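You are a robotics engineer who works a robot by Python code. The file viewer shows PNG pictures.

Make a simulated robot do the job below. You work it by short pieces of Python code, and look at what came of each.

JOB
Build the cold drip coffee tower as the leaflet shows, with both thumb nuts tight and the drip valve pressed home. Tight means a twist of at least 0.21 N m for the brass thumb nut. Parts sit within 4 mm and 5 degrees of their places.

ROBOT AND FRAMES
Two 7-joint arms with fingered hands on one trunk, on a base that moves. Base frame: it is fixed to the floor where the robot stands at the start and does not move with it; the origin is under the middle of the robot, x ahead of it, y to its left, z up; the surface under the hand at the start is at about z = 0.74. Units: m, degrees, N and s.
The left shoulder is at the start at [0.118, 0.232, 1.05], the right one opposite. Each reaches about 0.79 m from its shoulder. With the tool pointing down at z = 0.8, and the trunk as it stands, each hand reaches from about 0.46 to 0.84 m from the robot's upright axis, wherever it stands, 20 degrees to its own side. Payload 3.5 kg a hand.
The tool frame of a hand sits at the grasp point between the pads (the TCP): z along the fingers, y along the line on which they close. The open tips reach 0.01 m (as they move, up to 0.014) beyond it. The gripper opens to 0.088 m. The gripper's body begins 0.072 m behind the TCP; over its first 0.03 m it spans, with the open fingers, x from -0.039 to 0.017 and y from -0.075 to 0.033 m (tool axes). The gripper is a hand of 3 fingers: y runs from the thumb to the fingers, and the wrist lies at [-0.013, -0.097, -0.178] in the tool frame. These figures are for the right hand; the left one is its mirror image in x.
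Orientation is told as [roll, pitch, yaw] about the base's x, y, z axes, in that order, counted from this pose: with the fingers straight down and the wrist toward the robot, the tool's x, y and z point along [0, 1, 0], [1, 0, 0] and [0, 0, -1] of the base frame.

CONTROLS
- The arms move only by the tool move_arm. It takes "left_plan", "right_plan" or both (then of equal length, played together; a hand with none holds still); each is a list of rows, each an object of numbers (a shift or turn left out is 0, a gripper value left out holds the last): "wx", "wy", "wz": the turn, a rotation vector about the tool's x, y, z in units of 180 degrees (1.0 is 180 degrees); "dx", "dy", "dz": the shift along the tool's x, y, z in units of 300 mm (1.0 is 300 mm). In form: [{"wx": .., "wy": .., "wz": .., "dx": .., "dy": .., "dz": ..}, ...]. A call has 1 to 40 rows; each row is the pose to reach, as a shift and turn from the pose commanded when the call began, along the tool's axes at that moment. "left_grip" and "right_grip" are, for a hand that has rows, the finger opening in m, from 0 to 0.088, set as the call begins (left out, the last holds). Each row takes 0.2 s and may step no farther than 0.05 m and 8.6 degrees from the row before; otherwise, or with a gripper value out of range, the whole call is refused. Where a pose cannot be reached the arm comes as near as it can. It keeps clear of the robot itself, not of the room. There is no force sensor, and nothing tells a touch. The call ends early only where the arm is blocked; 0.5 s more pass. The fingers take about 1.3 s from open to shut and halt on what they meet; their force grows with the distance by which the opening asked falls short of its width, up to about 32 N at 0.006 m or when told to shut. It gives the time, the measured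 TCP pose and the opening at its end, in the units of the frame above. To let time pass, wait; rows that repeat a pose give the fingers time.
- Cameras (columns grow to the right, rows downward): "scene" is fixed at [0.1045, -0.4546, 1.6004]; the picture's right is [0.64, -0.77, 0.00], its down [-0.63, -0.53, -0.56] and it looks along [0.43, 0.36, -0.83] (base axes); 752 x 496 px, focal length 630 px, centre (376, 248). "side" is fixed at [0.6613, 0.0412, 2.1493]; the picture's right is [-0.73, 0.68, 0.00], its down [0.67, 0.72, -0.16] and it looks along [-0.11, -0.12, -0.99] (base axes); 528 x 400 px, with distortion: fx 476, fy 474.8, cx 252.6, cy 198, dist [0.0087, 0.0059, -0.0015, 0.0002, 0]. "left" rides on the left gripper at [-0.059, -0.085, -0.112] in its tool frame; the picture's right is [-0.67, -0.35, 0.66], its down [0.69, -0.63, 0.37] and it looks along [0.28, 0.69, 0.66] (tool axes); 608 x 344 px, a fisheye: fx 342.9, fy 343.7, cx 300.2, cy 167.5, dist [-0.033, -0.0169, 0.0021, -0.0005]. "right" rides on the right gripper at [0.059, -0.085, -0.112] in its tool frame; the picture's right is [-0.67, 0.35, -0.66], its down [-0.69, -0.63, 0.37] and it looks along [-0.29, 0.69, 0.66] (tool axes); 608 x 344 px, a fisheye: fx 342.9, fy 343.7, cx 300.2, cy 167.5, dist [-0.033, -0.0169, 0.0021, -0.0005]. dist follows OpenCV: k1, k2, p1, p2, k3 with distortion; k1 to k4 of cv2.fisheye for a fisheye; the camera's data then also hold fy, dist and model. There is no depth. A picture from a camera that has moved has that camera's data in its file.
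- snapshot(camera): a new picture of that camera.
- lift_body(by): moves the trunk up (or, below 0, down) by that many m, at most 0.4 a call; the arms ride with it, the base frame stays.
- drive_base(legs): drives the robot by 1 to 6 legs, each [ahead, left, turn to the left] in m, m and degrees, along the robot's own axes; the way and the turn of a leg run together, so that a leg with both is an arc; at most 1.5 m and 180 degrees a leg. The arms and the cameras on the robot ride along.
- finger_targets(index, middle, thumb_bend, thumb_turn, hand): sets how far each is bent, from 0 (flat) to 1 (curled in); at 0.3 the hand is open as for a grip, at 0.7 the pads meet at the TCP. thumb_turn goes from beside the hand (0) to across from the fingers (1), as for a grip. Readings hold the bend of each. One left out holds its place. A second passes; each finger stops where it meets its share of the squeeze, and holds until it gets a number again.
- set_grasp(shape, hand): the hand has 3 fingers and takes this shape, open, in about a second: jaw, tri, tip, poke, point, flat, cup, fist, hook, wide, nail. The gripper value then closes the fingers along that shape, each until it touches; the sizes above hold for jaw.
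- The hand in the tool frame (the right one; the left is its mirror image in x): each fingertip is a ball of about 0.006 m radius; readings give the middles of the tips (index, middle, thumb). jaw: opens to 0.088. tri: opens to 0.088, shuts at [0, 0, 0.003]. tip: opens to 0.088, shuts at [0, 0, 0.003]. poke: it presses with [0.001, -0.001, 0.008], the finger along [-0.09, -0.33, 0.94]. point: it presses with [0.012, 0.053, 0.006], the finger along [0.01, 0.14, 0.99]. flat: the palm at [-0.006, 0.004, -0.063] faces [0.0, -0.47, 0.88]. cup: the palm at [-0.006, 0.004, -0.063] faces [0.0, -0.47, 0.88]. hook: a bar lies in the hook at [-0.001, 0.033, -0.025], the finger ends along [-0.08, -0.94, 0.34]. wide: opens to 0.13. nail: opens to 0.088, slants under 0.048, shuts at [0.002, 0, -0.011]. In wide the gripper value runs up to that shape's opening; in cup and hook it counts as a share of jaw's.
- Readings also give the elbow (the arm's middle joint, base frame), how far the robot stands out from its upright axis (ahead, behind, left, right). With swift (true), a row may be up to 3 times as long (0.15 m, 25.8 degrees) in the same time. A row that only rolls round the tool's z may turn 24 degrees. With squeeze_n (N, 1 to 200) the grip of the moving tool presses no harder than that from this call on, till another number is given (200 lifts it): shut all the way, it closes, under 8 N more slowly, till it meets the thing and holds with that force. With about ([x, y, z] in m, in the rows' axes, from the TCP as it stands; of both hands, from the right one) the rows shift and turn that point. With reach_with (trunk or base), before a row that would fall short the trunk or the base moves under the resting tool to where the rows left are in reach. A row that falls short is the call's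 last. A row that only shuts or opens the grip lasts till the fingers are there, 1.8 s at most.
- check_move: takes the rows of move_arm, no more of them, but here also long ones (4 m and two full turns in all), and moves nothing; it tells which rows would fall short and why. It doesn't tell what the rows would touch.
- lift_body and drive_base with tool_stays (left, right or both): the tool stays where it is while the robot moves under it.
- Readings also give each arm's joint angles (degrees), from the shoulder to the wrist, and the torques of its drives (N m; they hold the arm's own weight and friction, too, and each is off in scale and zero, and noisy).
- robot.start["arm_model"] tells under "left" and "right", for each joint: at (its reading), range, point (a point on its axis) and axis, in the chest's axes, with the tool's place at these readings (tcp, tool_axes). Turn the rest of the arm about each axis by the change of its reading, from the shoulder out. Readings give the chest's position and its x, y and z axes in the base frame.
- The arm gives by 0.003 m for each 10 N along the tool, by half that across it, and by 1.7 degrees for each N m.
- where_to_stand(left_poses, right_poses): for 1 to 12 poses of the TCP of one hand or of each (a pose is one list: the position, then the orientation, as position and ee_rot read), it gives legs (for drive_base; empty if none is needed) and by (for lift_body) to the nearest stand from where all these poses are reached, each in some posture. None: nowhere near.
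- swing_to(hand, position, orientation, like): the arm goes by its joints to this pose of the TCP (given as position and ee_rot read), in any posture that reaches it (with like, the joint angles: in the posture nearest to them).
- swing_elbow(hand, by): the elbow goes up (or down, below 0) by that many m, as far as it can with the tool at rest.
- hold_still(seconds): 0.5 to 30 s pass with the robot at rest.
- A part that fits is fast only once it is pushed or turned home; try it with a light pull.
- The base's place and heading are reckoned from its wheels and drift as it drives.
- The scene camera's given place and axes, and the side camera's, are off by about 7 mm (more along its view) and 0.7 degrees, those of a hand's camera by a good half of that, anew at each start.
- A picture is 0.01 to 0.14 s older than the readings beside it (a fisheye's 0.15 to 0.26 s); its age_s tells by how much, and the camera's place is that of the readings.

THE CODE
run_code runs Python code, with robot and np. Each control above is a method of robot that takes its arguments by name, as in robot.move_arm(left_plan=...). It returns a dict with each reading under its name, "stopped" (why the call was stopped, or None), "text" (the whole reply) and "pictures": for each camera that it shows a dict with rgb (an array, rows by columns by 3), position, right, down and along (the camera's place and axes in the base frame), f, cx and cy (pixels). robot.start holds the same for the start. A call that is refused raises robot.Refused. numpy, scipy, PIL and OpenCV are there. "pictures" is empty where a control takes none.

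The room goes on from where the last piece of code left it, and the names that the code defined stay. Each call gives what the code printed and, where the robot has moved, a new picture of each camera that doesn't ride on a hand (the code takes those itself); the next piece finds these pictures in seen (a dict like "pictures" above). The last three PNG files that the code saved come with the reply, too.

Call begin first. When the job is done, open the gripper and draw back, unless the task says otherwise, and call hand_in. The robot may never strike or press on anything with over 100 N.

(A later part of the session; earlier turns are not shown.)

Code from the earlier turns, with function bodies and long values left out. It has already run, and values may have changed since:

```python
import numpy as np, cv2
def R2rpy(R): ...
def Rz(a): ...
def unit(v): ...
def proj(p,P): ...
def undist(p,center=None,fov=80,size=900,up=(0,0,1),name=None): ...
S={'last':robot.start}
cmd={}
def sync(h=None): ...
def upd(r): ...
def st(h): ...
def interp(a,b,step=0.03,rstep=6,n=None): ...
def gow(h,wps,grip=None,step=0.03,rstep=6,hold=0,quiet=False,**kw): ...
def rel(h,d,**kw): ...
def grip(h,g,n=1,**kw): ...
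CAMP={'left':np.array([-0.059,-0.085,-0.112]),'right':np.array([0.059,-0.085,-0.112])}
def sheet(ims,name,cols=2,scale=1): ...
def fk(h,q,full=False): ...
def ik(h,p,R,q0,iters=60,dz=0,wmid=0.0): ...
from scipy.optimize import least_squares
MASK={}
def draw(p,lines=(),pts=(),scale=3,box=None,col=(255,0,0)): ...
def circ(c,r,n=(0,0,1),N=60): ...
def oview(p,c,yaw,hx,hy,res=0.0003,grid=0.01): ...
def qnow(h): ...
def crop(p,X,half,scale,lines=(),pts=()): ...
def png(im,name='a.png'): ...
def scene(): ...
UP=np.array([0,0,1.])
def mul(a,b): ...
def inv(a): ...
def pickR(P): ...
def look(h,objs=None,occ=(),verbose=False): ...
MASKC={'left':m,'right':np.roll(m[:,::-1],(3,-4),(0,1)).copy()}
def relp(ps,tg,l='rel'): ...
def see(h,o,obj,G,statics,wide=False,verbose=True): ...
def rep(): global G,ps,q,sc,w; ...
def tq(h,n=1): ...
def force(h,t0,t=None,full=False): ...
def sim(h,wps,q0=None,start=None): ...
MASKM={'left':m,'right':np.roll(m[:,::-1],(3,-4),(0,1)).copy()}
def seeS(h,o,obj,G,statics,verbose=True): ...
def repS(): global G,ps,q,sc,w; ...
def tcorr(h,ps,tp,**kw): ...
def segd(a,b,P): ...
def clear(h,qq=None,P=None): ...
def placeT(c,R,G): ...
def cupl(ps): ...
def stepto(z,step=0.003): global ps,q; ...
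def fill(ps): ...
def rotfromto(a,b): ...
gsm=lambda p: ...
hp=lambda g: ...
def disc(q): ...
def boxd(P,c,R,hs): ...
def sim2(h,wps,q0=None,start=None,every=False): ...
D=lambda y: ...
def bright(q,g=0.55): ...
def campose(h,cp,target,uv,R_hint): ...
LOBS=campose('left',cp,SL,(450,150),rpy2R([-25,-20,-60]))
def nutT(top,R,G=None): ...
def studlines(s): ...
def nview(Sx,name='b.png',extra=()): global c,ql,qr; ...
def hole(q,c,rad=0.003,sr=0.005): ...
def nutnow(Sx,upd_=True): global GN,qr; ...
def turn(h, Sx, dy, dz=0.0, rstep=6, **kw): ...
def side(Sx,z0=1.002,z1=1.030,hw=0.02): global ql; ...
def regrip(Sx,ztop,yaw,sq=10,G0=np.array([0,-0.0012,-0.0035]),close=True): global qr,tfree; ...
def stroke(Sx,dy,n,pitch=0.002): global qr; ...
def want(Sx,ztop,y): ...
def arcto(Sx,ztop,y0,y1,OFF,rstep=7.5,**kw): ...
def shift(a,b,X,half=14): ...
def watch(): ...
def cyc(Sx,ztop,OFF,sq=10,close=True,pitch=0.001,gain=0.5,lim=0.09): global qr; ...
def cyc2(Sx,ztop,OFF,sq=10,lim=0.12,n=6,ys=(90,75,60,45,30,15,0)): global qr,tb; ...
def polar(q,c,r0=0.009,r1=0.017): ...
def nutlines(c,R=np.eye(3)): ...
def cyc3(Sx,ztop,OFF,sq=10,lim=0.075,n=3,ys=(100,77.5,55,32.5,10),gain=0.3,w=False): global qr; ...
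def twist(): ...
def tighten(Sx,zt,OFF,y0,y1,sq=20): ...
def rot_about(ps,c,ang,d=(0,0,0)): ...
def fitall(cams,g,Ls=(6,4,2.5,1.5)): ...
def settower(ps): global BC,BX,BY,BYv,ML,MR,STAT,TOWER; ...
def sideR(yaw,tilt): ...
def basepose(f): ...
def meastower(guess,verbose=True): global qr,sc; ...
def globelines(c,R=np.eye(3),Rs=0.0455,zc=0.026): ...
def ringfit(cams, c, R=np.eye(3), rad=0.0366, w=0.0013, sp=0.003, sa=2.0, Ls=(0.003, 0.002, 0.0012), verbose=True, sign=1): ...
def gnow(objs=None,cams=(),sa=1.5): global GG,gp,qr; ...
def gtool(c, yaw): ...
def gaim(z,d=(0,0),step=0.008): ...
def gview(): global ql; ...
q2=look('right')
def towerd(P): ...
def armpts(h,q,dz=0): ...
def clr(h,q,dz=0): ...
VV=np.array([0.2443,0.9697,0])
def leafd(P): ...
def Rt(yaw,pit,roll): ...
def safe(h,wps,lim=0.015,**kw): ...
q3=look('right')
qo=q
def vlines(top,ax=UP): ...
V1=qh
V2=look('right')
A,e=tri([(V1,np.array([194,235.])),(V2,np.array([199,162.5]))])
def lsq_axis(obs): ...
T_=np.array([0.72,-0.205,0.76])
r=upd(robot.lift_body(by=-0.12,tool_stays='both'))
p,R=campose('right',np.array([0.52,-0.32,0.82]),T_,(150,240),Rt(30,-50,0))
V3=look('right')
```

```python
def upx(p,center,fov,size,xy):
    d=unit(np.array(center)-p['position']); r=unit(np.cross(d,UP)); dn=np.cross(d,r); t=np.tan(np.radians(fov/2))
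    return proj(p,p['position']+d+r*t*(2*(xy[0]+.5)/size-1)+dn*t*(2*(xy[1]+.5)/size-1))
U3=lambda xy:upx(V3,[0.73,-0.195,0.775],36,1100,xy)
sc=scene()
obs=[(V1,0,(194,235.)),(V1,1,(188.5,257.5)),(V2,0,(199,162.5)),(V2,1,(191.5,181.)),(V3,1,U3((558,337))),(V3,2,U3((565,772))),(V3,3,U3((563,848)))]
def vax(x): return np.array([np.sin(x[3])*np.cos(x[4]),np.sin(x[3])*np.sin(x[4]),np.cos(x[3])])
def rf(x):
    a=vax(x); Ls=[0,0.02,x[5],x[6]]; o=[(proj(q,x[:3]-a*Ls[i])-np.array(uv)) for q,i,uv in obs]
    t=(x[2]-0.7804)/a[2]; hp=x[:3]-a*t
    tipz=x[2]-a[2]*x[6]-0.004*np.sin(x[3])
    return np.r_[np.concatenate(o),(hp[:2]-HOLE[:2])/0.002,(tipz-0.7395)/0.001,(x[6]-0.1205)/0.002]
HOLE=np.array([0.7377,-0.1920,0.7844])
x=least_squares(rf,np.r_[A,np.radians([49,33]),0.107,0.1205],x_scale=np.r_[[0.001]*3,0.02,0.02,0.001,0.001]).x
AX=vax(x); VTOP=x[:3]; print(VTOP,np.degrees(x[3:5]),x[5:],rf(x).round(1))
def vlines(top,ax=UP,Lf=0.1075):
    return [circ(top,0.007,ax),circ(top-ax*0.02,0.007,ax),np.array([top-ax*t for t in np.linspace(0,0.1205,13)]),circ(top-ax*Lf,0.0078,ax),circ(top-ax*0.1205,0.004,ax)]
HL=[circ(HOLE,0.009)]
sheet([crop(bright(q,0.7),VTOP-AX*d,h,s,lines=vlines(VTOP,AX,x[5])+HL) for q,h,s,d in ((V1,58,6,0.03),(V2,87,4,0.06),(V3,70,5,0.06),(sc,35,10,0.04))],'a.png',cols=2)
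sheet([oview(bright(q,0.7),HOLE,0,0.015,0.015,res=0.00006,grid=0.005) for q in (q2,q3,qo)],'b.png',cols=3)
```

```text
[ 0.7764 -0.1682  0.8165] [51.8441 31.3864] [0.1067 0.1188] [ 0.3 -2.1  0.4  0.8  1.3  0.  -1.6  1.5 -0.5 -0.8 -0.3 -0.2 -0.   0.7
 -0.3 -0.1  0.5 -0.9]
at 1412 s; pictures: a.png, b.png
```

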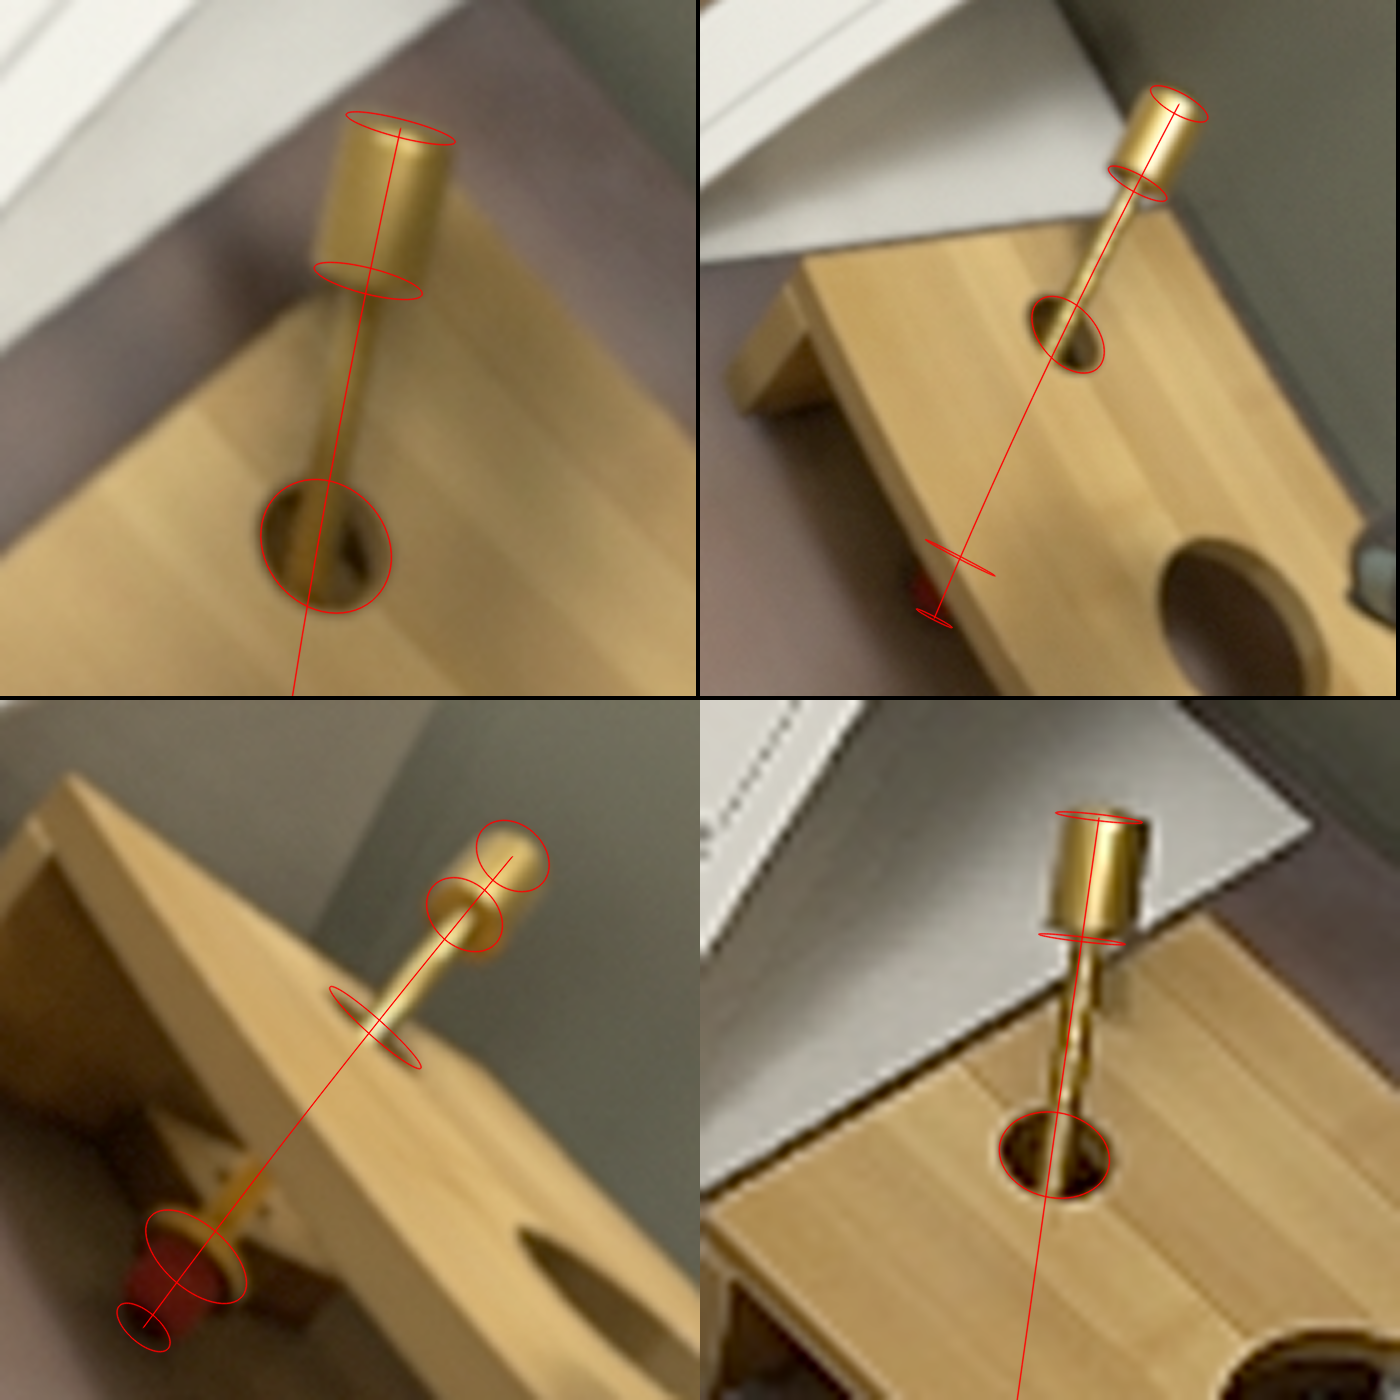

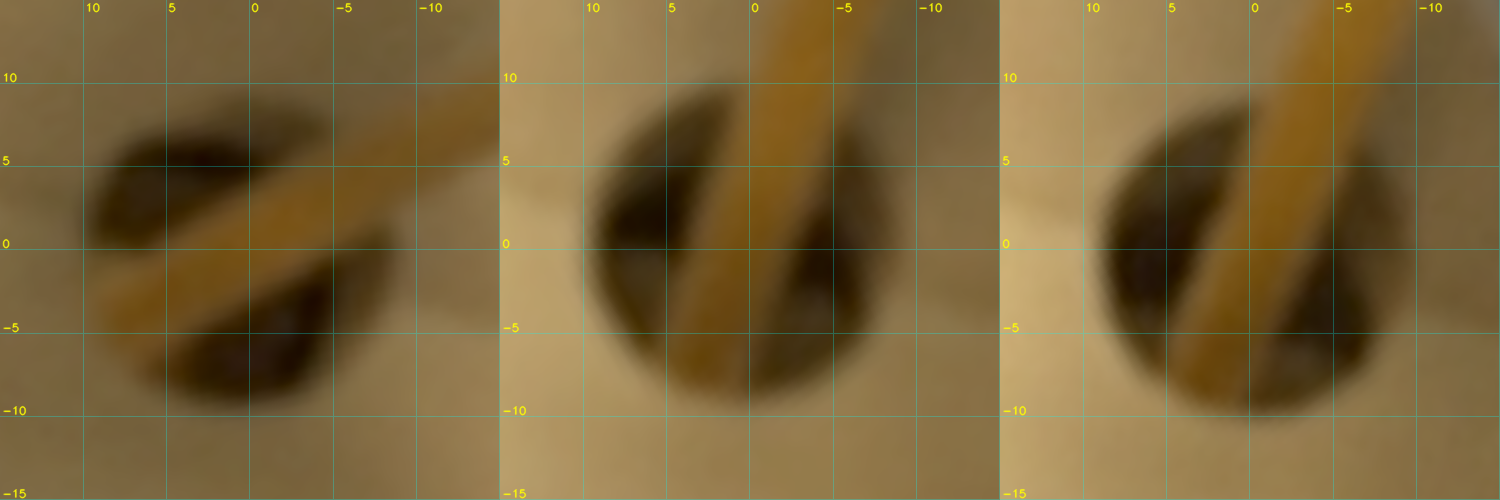

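```python
PIV=np.r_[HOLE[:2],0.7804]; AZ=x[4]; T0=x[3]
def vframe(t,az=None):
    az=AZ if az is None else az
    a=np.array([np.sin(t)*np.cos(az),np.sin(t)*np.sin(az),np.cos(t)]); e1=np.array([-np.sin(az),np.cos(az),0]); return np.c_[np.cross(e1,a),e1,a]
def sidegrip(phi,beta):
    # tool pose in the valve frame (origin at the knob top, x=e2, y=e1, z=axis)
    f,b_=np.radians([phi,beta]); zp=np.array([np.cos(f),np.sin(f),0]); z=np.cos(b_)*zp-np.sin(b_)*UP; xx=np.cos(b_)*UP+np.sin(b_)*zp
    R=np.c_[xx,np.cross(z,xx),z]; return np.array([0,0,-0.010])-R@np.array([0,0,0.003]),R
def vpose(t,r): F=vframe(np.radians(t)); return PIV+F[:,2]*(0.1195-r),F
HP2=np.array([[x_,y,z] for x_ in (-0.016,0.016) for y,z in ((0.03,0.005),(0.042,-0.02),(0.046,-0.05),(0.035,-0.075))]+[[x_,y,z] for x_ in (-0.009,0.009) for y,z in ((-0.03,0.005),(-0.042,-0.025))]+[[0.022,-0.045,-0.07],[0.0,-0.058,-0.07],[0.02,-0.03,-0.1],[0.02,0.02,-0.09],[0.017,-0.075,-0.09],[-0.039,-0.075,-0.09],[-0.039,0.033,-0.09]])
V0=(VTOP,vframe(T0))
for phi in (25,35,45):
    Gs=sidegrip(phi,0); p,R=mul(V0,Gs); print('phi',phi,p,R2rpy(R).round())
    w=[([0.66,-0.27,0.88],None),(p-R[:,2]*0.05,R),(p,R)]+[mul(vpose(t,r_),Gs) for t,r_ in ((50,34),(40,29.5),(20,25),(0,23),(0,41)) for r_ in [r_/1000]]
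    sim2('right',w)
    print('  leaf',[round(min(leafd(pp_+HP2@RR.T).min(),leafd(pp_+RR@CAMP['right'])[0]-0.028),3) for pp_,RR in w[1:]],'low',[round((pp_+HP2@RR.T)[:,2].min(),3) for pp_,RR in w[1:]])
cp=np.array([0.54,0.04,0.97]); LO2=campose('left',cp,HOLE+UP*0.035,(440,190),LOBS[1]); qe=sim2('left',[(LO2[0]+np.array([-0.03,0.04,0.04]),LO2[1]),LO2]); print('leaf',leafd(LO2[0]))
```

```text
phi 25 [ 0.7689 -0.1743  0.8125] [ 41.  19. -43.]
[ 0.66 -0.27  0.88] [  2. -56.  34.] q [ 41.  70. -28.  94.   6.  14.  59.] marg 50 e 0.0000 {'fore': 0.133, 'hand': 0.137, 'cam': 0.079, 'up': 0.186}
[ 0.756 -0.207  0.848] [ 41.  19. -43.] q [ 78.  49. -42.  69.  78. -73. 115.] marg 57 e 0.0000 {'fore': 0.065, 'hand': 0.094, 'cam': 0.073, 'up': 0.094}
[ 0.769 -0.174  0.812] [ 41.  19. -43.] q [ 78.  43. -44.  63.  72. -69. 114.] marg 58 e 0.0000 {'fore': 0.041, 'hand': 0.15, 'cam': 0.204, 'up': 0.069}
[ 0.786 -0.164  0.831] [ 43.  19. -42.] q [ 82.  40. -44.  58.  72. -67. 112.] marg 56 e 0.0000 {'fore': 0.033, 'hand': 0.153, 'cam': 0.208, 'up': 0.05}
[ 0.78  -0.167  0.843] [ 53.  16. -39.] q [ 75.  45. -42.  68.  65. -57. 116.] marg 56 e 0.0000 {'fore': 0.041, 'hand': 0.143, 'cam': 0.195, 'up': 0.069}
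[ 0.761 -0.179  0.861] [ 72.   8. -35.] q [ 61.  48. -34.  81.  44. -36. 122.] marg 50 e 0.0000 {'fore': 0.052, 'hand': 0.116, 'cam': 0.157, 'up': 0.095}
[ 0.736 -0.194  0.867] [ 90.   0. -34.] q [ 47.  39. -19.  83.  21. -13. 120.] marg 52 e 0.0000 {'fore': 0.048, 'hand': 0.096, 'cam': 0.129, 'up': 0.126}
[ 0.736 -0.194  0.849] [ 90.   0. -34.] q [ 46.  38. -20.  81.  19. -10. 119.] marg 53 e 0.0000 {'fore': 0.046, 'hand': 0.096, 'cam': 0.129, 'up': 0.132}
  leaf [np.float64(0.031), np.float64(0.018), np.float64(0.016), np.float64(0.008), np.float64(0.007), np.float64(0.025), np.float64(0.025)] low [np.float64(0.825), np.float64(0.789), np.float64(0.808), np.float64(0.82), np.float64(0.84), np.float64(0.828), np.float64(0.81)]
phi 35 [ 0.7693 -0.1746  0.8123] [ 44.  27. -35.]
[ 0.66 -0.27  0.88] [  2. -56.  34.] q [ 41.  70. -28.  94.   6.  14.  59.] marg 50 e 0.0000 {'fore': 0.133, 'hand': 0.137, 'cam': 0.079, 'up': 0.186}
[ 0.763 -0.212  0.844] [ 44.  27. -35.] q [ 89.  53. -64.  57. 106. -59.  95.] marg 55 e 0.0000 {'fore': 0.081, 'hand': 0.112, 'cam': 0.075, 'up': 0.09}
[ 0.769 -0.175  0.812] [ 44.  27. -35.] q [ 88.  47. -66.  54. 101. -55.  97.] marg 52 e 0.0000 {'fore': 0.056, 'hand': 0.182, 'cam': 0.223, 'up': 0.069}
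[ 0.787 -0.164  0.831] [ 46.  26. -34.] q [ 91.  44. -65.  47. 103. -55.  94.] marg 45 e 0.0000 {'fore': 0.043, 'hand': 0.184, 'cam': 0.228, 'up': 0.048}
[ 0.781 -0.168  0.843] [ 55.  22. -30.] q [ 86.  50. -63.  60.  96. -42.  95.] marg 58 e 0.0000 {'fore': 0.057, 'hand': 0.176, 'cam': 0.213, 'up': 0.07}
[ 0.761 -0.18   0.861] [ 73.  11. -25.] q [ 74.  57. -58.  74.  77. -15.  99.] marg 70 e 0.0001 {'fore': 0.074, 'hand': 0.147, 'cam': 0.176, 'up': 0.097}
[ 0.736 -0.195  0.867] [ 90.   0. -24.] q [ 59.  55. -46.  77.  59.   9.  94.] marg 67 e 0.0001 {'fore': 0.087, 'hand': 0.127, 'cam': 0.148, 'up': 0.128}
[ 0.736 -0.195  0.849] [ 90.   0. -24.] q [ 60.  54. -49.  74.  58.  12.  94.] marg 70 e 0.0000 {'fore': 0.086, 'hand': 0.127, 'cam': 0.148, 'up': 0.138}
  leaf [np.float64(0.04), np.float64(0.022), np.float64(0.013), np.float64(0.013), np.float64(0.008), np.float64(0.03), np.float64(0.03)] low [np.float64(0.818), np.float64(0.786), np.float64(0.804), np.float64(0.817), np.float64(0.838), np.float64(0.828), np.float64(0.81)]
phi 45 [ 0.7697 -0.1748  0.812 ] [ 48.  34. -27.]
[ 0.66 -0.27  0.88] [  2. -56.  34.] q [ 41.  70. -28.  94.   6.  14.  59.] marg 50 e 0.0000 {'fore': 0.133, 'hand': 0.137, 'cam': 0.079, 'up': 0.186}
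[ 0.769 -0.216  0.84 ] [ 48.  34. -27.] q [ 116.   39. -147.   39.   17.   52.  172.] marg 0 e 0.0998 {'fore': 0.043, 'hand': 0.126, 'cam': 0.077, 'up': 0.036}
[ 0.77  -0.175  0.812] [ 48.  34. -27.] q [ 116.   34. -147.   42.   24.   46.  172.] marg 0 e 0.1086 {'fore': 0.021, 'hand': 0.195, 'cam': 0.201, 'up': 0.015}
[ 0.787 -0.164  0.831] [ 50.  33. -26.] q [ 113.   32. -147.   32.   20.   50.  172.] marg 0 e 0.1077 {'fore': 0.005, 'hand': 0.2, 'cam': 0.206, 'up': -0.001}
[ 0.781 -0.168  0.843] [ 59.  27. -21.] q [ 116.   38. -147.   45.   35.   40.  172.] marg 0 e 0.0766 {'fore': 0.023, 'hand': 0.201, 'cam': 0.214, 'up': 0.017}
[ 0.762 -0.18   0.861] [ 76.  14. -15.] q [ 104.   56. -118.   63.   51.   27.  139.] marg 29 e 0.0000 {'fore': 0.049, 'hand': 0.18, 'cam': 0.198, 'up': 0.051}
[ 0.737 -0.195  0.867] [ 90.   0. -14.] q [ 85.  60. -94.  67.  59.  39. 106.] marg 53 e 0.0000 {'fore': 0.094, 'hand': 0.162, 'cam': 0.17, 'up': 0.101}
[ 0.737 -0.195  0.849] [ 90.   0. -14.] q [ 84.  58. -94.  64.  58.  41. 105.] marg 53 e 0.0000 {'fore': 0.104, 'hand': 0.162, 'cam': 0.17, 'up': 0.113}
  leaf [np.float64(0.05), np.float64(0.028), np.float64(0.018), np.float64(0.021), np.float64(0.012), np.float64(0.036), np.float64(0.035)] low [np.float64(0.81), np.float64(0.783), np.float64(0.801), np.float64(0.815), np.float64(0.837), np.float64(0.828), np.float64(0.81)]
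[0.63  0.024 0.959] [-20. -35. -32.] q [ 63.  33. -17. 103.  72. -65.  36.] marg 41 e 0.0000 {'fore': 0.155, 'hand': 0.116, 'cam': 0.079, 'up': 0.305}
[ 0.66  -0.016  0.919] [-20. -35. -32.] q [ 65.  25. -21.  93.  65. -57.  28.] marg 48 e 0.0000 {'fore': 0.129, 'hand': 0.102, 'cam': 0.056, 'up': 0.268}
leaf [0.1114]
at 1412 s; pictures: none, as the robot has not moved
```

```python
M0=np.array([0.575,-0.4205,0.74]); M1=np.array([0.7283,-0.4522,1.0212])
def leaf2d(P):
    P=np.atleast_2d(P); a=unit(M1-M0); n=np.cross(a,VV); return boxd(P,(M0+M1)/2-VV*0.2,np.c_[a,VV,n],np.array([np.linalg.norm(M1-M0)/2,0.2,0.002]))
def safe(h,wps,lim=0.015,llim=0.006,dry=False,**kw):
    q=np.array(qnow(h),float); cur=cmd[h]; m=9; em=0; ml=9; lo=9; s=np.array([1 if h=='right' else -1,1,1])
    for p,R in wps:
        R=cur[1] if R is None else R; p=cur[0] if p is None else np.array(p,float)
        for pp_,RR in interp(cur,(p,R),0.015,4):
            q,e=ik(h,pp_,RR,q); em=max(em,e); c_=clr(h,q); m=min(m,c_['fore'],c_['up'],c_['cam'])
            W=pp_+(HP2*s)@RR.T; lo=min(lo,W[:,2].min())
            for f in (leafd,leaf2d):
                ml=min(ml,f(W).min(),*[f(P).min()-r for n,P,r in armpts(h,q) if n!='hand'])
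        cur=(p,R)
    msg='   sim tower %.3f leaf %.3f low %.3f e %.4f q %s'%(m,ml,lo,em,q.round())
    if dry: print(msg); return
    if m<lim or em>0.002 or ml<llim: raise RuntimeError('unsafe'+msg)
    r=gow(h,wps,**kw); print(msg,'now',clr(h,qnow(h))); return r
PH=28; Gs=sidegrip(PH,0); pS,RS=mul(V0,Gs)
safe('left',[(LO2[0]+np.array([-0.03,0.04,0.04]),LO2[1]),LO2],quiet=True)
w=[([0.65,-0.29,0.90],None),([0.67,-0.29,0.92],Rt(0,-15,15)),([0.72,-0.26,0.90],RS),(pS-RS[:,2]*0.04,RS)]
safe('right',w,dry=True)
safe('right',w,grip=0.032,step=0.02,rstep=5)
MASK['right']=MASKM['right']
qr=look('right'); ql=look('left'); sc=scene()
sheet([draw(bright(qr,0.7),vlines(VTOP,AX),(),2),draw(bright(ql,0.7),vlines(VTOP,AX),(),2)],'a.png',cols=1)
```

```text
sim tower 0.056 leaf 0.087 low 0.896 e 0.0000 q [ 65.  25. -21.  93.  65. -58.  28.] now {'fore': 0.131, 'hand': 0.102, 'cam': 0.057, 'up': 0.273}
   sim tower 0.071 leaf 0.031 low 0.810 e 0.0001 q [104.  57. -96.  66. 104. -42. 108.]
right t 1421.8 pos [ 0.7586 -0.2     0.8375] rpy [41.8, 21.9, -40.3] gap 0.0319 err mm [-1.6  1.8 -2.7] deg [0.2 0.1 0.1]
   q [103.8, 56.9, -97.0, 67.0, 104.0, -40.8, 109.0] tq [16.29, 4.39, 4.8, 0.09, -0.25, 0.29, 0.0] bend [0.55, 0.55, 0.56, 1.0] elbow [0.3853, -0.3802, 1.0704]
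   sim tower 0.071 leaf 0.031 low 0.810 e 0.0001 q [104.  57. -96.  66. 104. -42. 108.] now {'fore': 0.071, 'hand': 0.161, 'cam': 0.206, 'up': 0.095}
at 1423 s; pictures: scene, side, a.png
```

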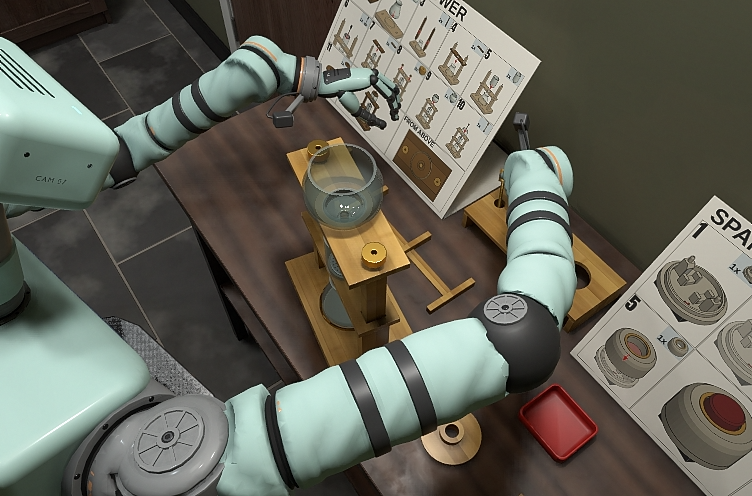

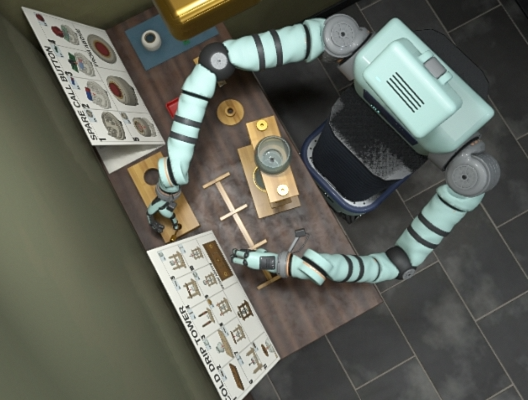

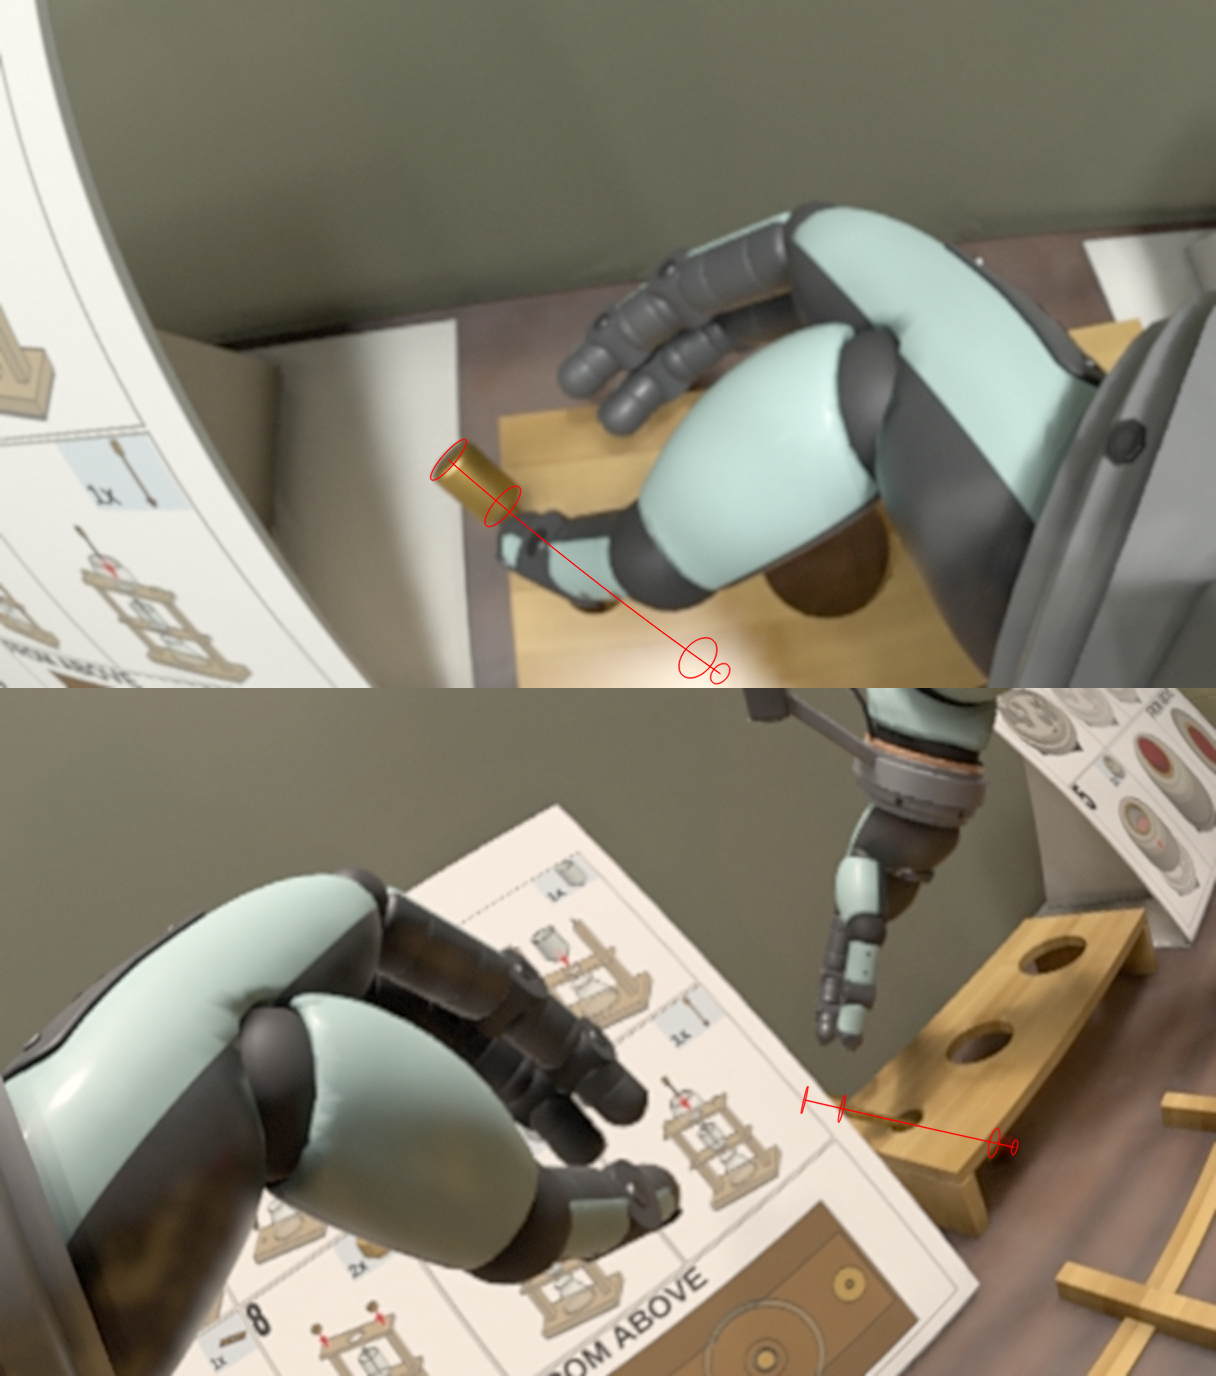

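```python
def cgo(h,q,p,R,**kw):
    return safe(h,[(cmd[h][0]+np.array(p)-q['P'],R@q['R'].T@cmd[h][1])],**kw)
cgo('right',qr,pS-RS[:,2]*0.012,RS,step=0.008,quiet=True)
qr=look('right'); cgo('right',qr,pS,RS,step=0.004,quiet=True)
qr=look('right'); print(RS.T@(qr['P']-pS)*1000)
if np.linalg.norm(qr['P']-pS)>0.0008:
    rel('right',(pS-qr['P'])*0.8,quiet=True); qr=look('right'); print(RS.T@(qr['P']-pS)*1000)
ql=look('left'); print(qr['tips'])
sheet([crop(bright(qr,0.7),VTOP-AX*0.01,70,5,lines=vlines(VTOP,AX)),crop(bright(ql,0.7),VTOP-AX*0.02,50,7,lines=vlines(VTOP,AX))],'a.png',cols=2)
```

```text
sim tower 0.056 leaf 0.021 low 0.800 e 0.0000 q [103.  52. -97.  62. 103. -40. 110.] now {'fore': 0.057, 'hand': 0.158, 'cam': 0.209, 'up': 0.08}
   sim tower 0.049 leaf 0.017 low 0.791 e 0.0000 q [102.  51. -98.  62. 101. -39. 112.] now {'fore': 0.05, 'hand': 0.153, 'cam': 0.205, 'up': 0.074}
[ 0.1919 -0.8798 -0.4246]
[ 0.1265 -0.8977 -0.4013]
[[ 0.007   0.0218  0.0028]
 [-0.0072  0.0223  0.0028]
 [ 0.0003 -0.0221  0.0023]]
at 1428 s; pictures: scene, side, a.png
```

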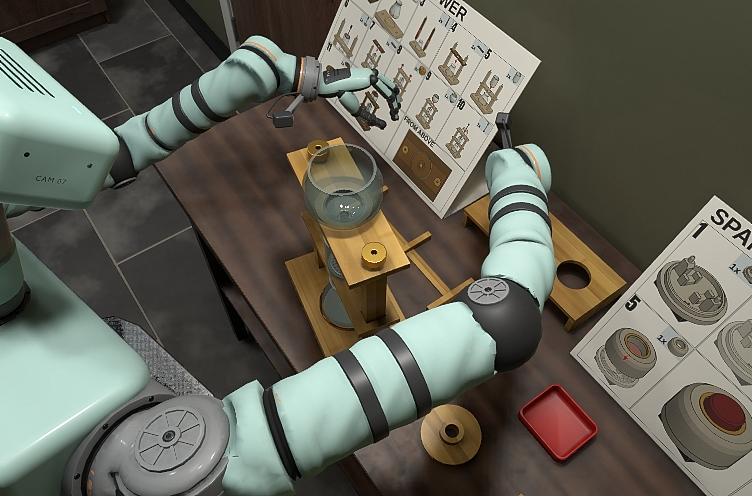

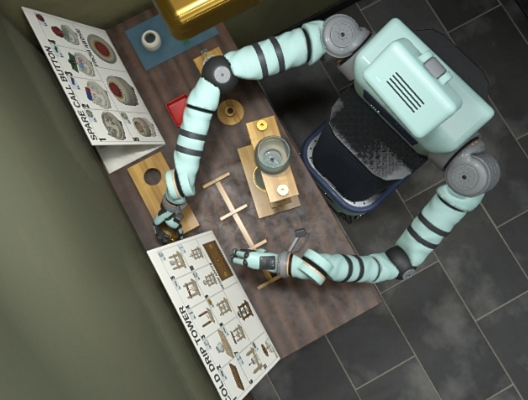

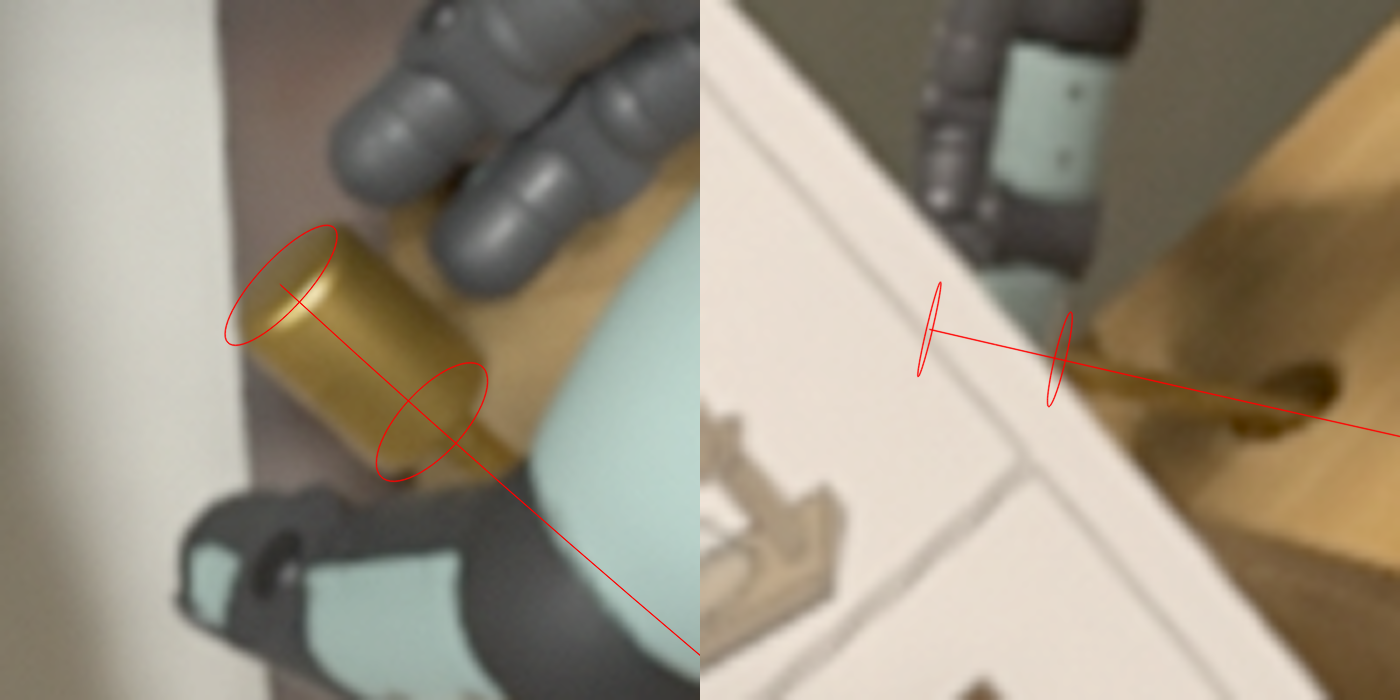

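```python
rel('right',RS@np.array([0,0.0004,0.0015]),quiet=True)
t0=tq('right',3)
grip('right',0.0,squeeze_n=10)
qr=look('right'); ql=look('left'); print(qr['tips'],RS.T@(qr['P']-pS)*1000,force('right',t0,tq('right',3)))
sheet([crop(bright(qr,0.7),VTOP-AX*0.01,70,5,lines=vlines(VTOP,AX)),crop(bright(ql,0.7),VTOP-AX*0.02,50,7,lines=vlines(VTOP,AX))],'a.png',cols=2)
```

```text
right t 1431.6 pos [ 0.7695 -0.1713  0.8124] rpy [41.6, 21.4, -40.7] gap 0.0136 err mm [-0.9  2.3 -0.9] deg [0.1 0.2 0.2]
   q [102.7, 50.8, -98.1, 62.8, 100.2, -38.9, 112.9] tq [16.26, 3.99, 4.63, 0.29, -0.17, 0.26, 0.0] bend [0.64, 0.64, 0.65, 1.0] elbow [0.3997, -0.3558, 1.0554]
[[ 0.0066  0.0126  0.0028]
 [-0.0066  0.013   0.0033]
 [-0.0005 -0.0092  0.0016]] [ 0.6179 -1.639   2.3665] [ 0.2 -0.1 -0.5]
at 1434 s; pictures: scene, side, a.png
```

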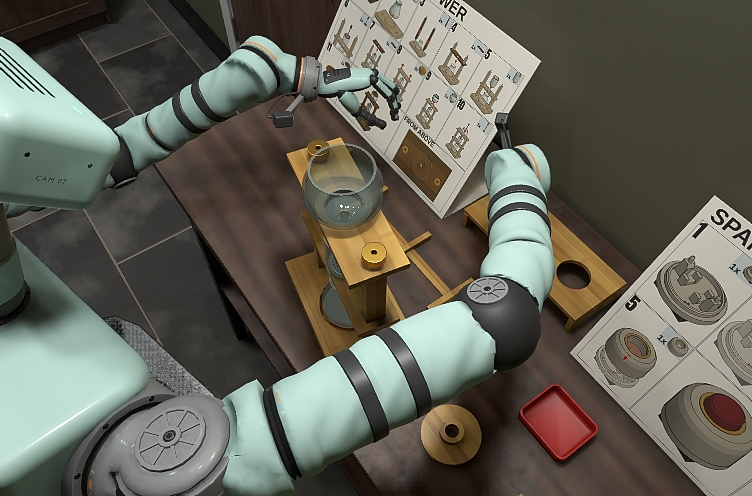

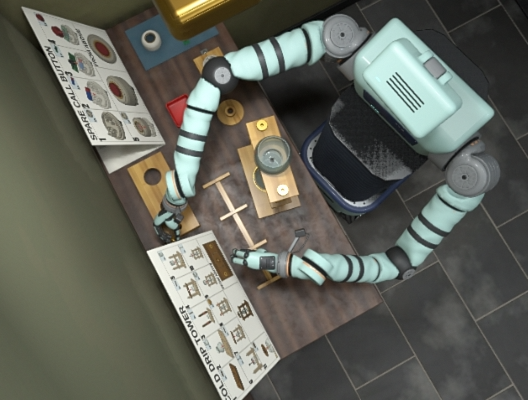

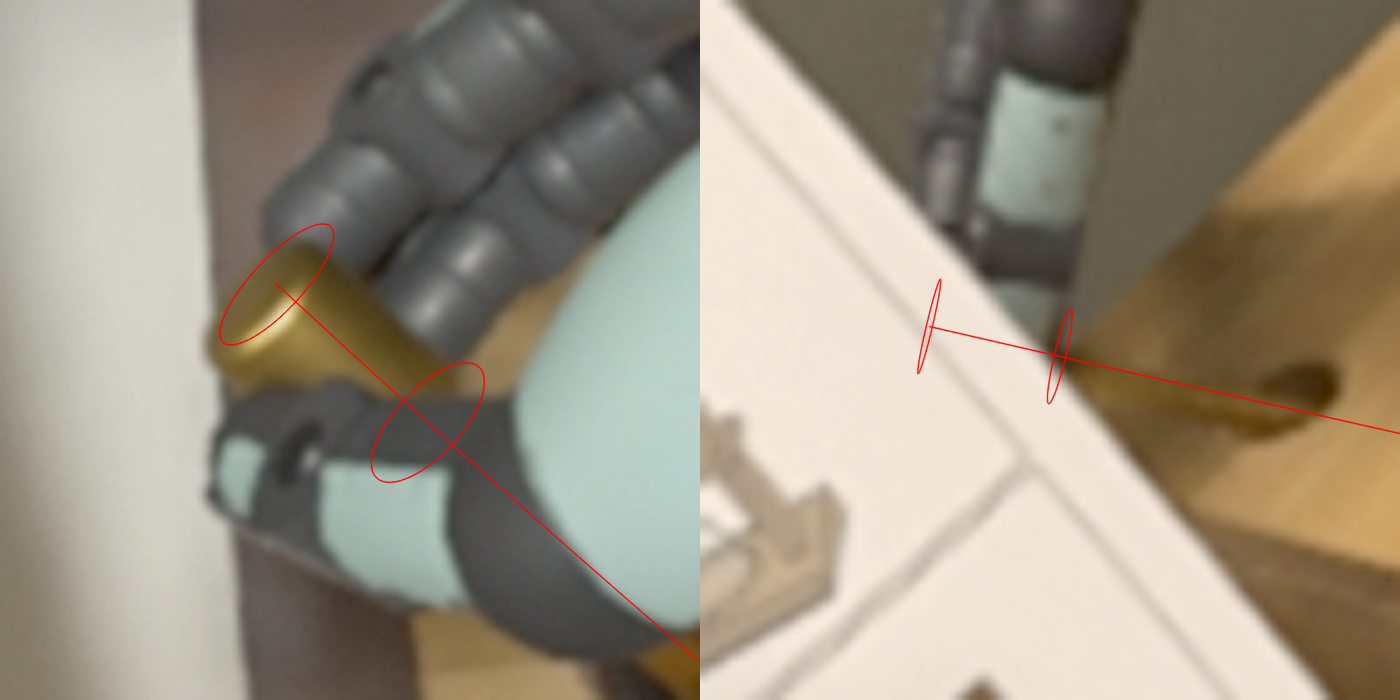

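```python
kc=qr['P']+qr['R']@np.array([-0.0013,0.001,0.003]); a_=unit(kc-(PIV-UP*0.0015)); top=kc+a_*0.010
print(top,np.degrees([np.arccos(a_[2]),np.arctan2(a_[1],a_[0])]),'axis in tool',qr['R'].T@a_)
AZ=np.arctan2(a_[1],a_[0]); Vn=(top,vframe(np.arccos(a_[2]))); GV=mul(inv(Vn),(qr['P'],qr['R']))
def vnow(q): return mul((q['P'],q['R']),inv(GV))
def vgo(t,r,dphi=0,d=(0,0,0),**kw):
    c_,F=vpose(t,r/1000); p,R=mul((c_+np.array(d),F@Rz(dphi)),GV); return cgo('right',qr,p,R,quiet=True,**kw)
def vshow(name='a.png',half=50):
    global qr,ql,sc
    qr=look('right'); ql=look('left'); sc=scene(); c_,F=vnow(qr); a=F[:,2]; L=vlines(c_,a,0.1067)+HL
    hp=c_-a*(c_[2]-0.7804)/a[2]; print('tilt %.1f az %.1f'%tuple(np.degrees([np.arccos(a[2]),np.arctan2(a[1],a[0])])),'at hole',((hp-PIV)*1000).round(1),'r %.1f'%(119.5-1000*(c_[2]-0.7804)/a[2]),'gap',S['last']['right_finger_gap'])
    sheet([crop(bright(qr,0.7),c_-a*0.01,60,5,lines=L),crop(bright(ql,0.7),HOLE+UP*0.025,60,5,lines=L),crop(bright(sc,0.7),HOLE+UP*0.02,37,8,lines=L)],name,cols=3)
vgo(51.5,48,step=0.004); print(force('right',t0,tq('right',2))); qr=look('right')
vgo(50,35,dphi=2,step=0.004); print(force('right',t0,tq('right',2))); vshow()
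```

```text
[ 0.7759 -0.1662  0.8146] [52.2269 34.0947] axis in tool [ 0.9992 -0.0315  0.0233]
   sim tower 0.045 leaf 0.018 low 0.799 e 0.0000 q [103.  49. -97.  59. 103. -40. 110.] now {'fore': 0.046, 'hand': 0.154, 'cam': 0.207, 'up': 0.067}
[-0.2  0.2 -0.3]
   sim tower 0.042 leaf 0.016 low 0.808 e 0.0000 q [102.  47. -93.  54. 108. -41. 103.] now {'fore': 0.045, 'hand': 0.164, 'cam': 0.216, 'up': 0.06}
[ 0.5  0.3 -0.8]
tilt 50.2 az 34.0 at hole [ 0.7 -1.   0. ] r 35.1 gap 0.0114
at 1440 s; pictures: scene, side, a.png
```

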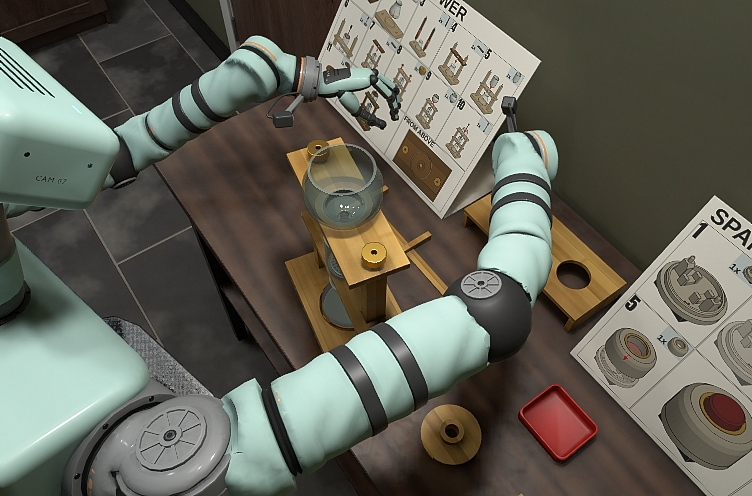

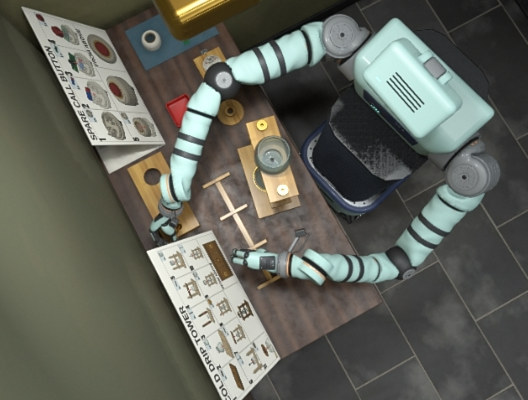

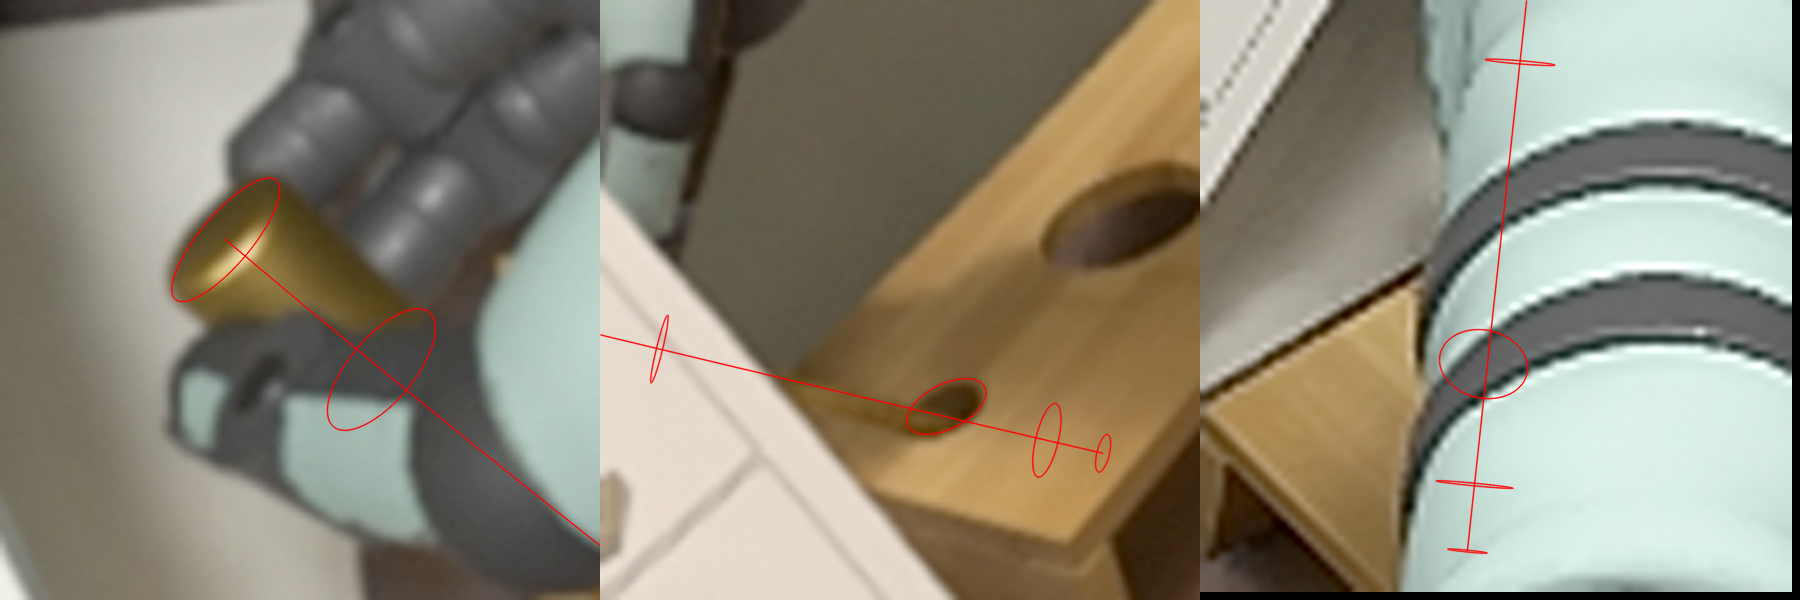

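```python
for t,r_,dp in ((45,32.5,4),(40,30,7),(35,28.5,10),(30,27,12)):
    t0=tq('right',2); vgo(t,r_,dphi=dp,step=0.004,rstep=2); print(t,force('right',t0,tq('right',2))); qr=look('right')
vshow()
```

```text
sim tower 0.048 leaf 0.012 low 0.811 e 0.0000 q [ 99.  51. -91.  59. 106. -34. 101.] now {'fore': 0.054, 'hand': 0.162, 'cam': 0.21, 'up': 0.074}
45 [ 0.4  0.2 -0.4]
   sim tower 0.059 leaf 0.009 low 0.817 e 0.0000 q [ 97.  53. -88.  61. 110. -29.  93.] now {'fore': 0.066, 'hand': 0.168, 'cam': 0.206, 'up': 0.086}
40 [ 1.7  0.  -0.4]
   sim tower 0.071 leaf 0.012 low 0.823 e 0.0001 q [ 92.  55. -80.  61. 115. -27.  81.] now {'fore': 0.077, 'hand': 0.173, 'cam': 0.204, 'up': 0.094}
35 [ 2.1  0.4 -1.3]
   sim tower 0.081 leaf 0.015 low 0.828 e 0.0000 q [ 87.  56. -74.  63. 118. -24.  73.] now {'fore': 0.085, 'hand': 0.171, 'cam': 0.197, 'up': 0.104}
30 [ 0.9  0.4 -0.3]
tilt 30.2 az 34.2 at hole [-1.2 -0.3  0. ] r 26.2 gap 0.0123
at 1456 s; pictures: scene, side, a.png
```

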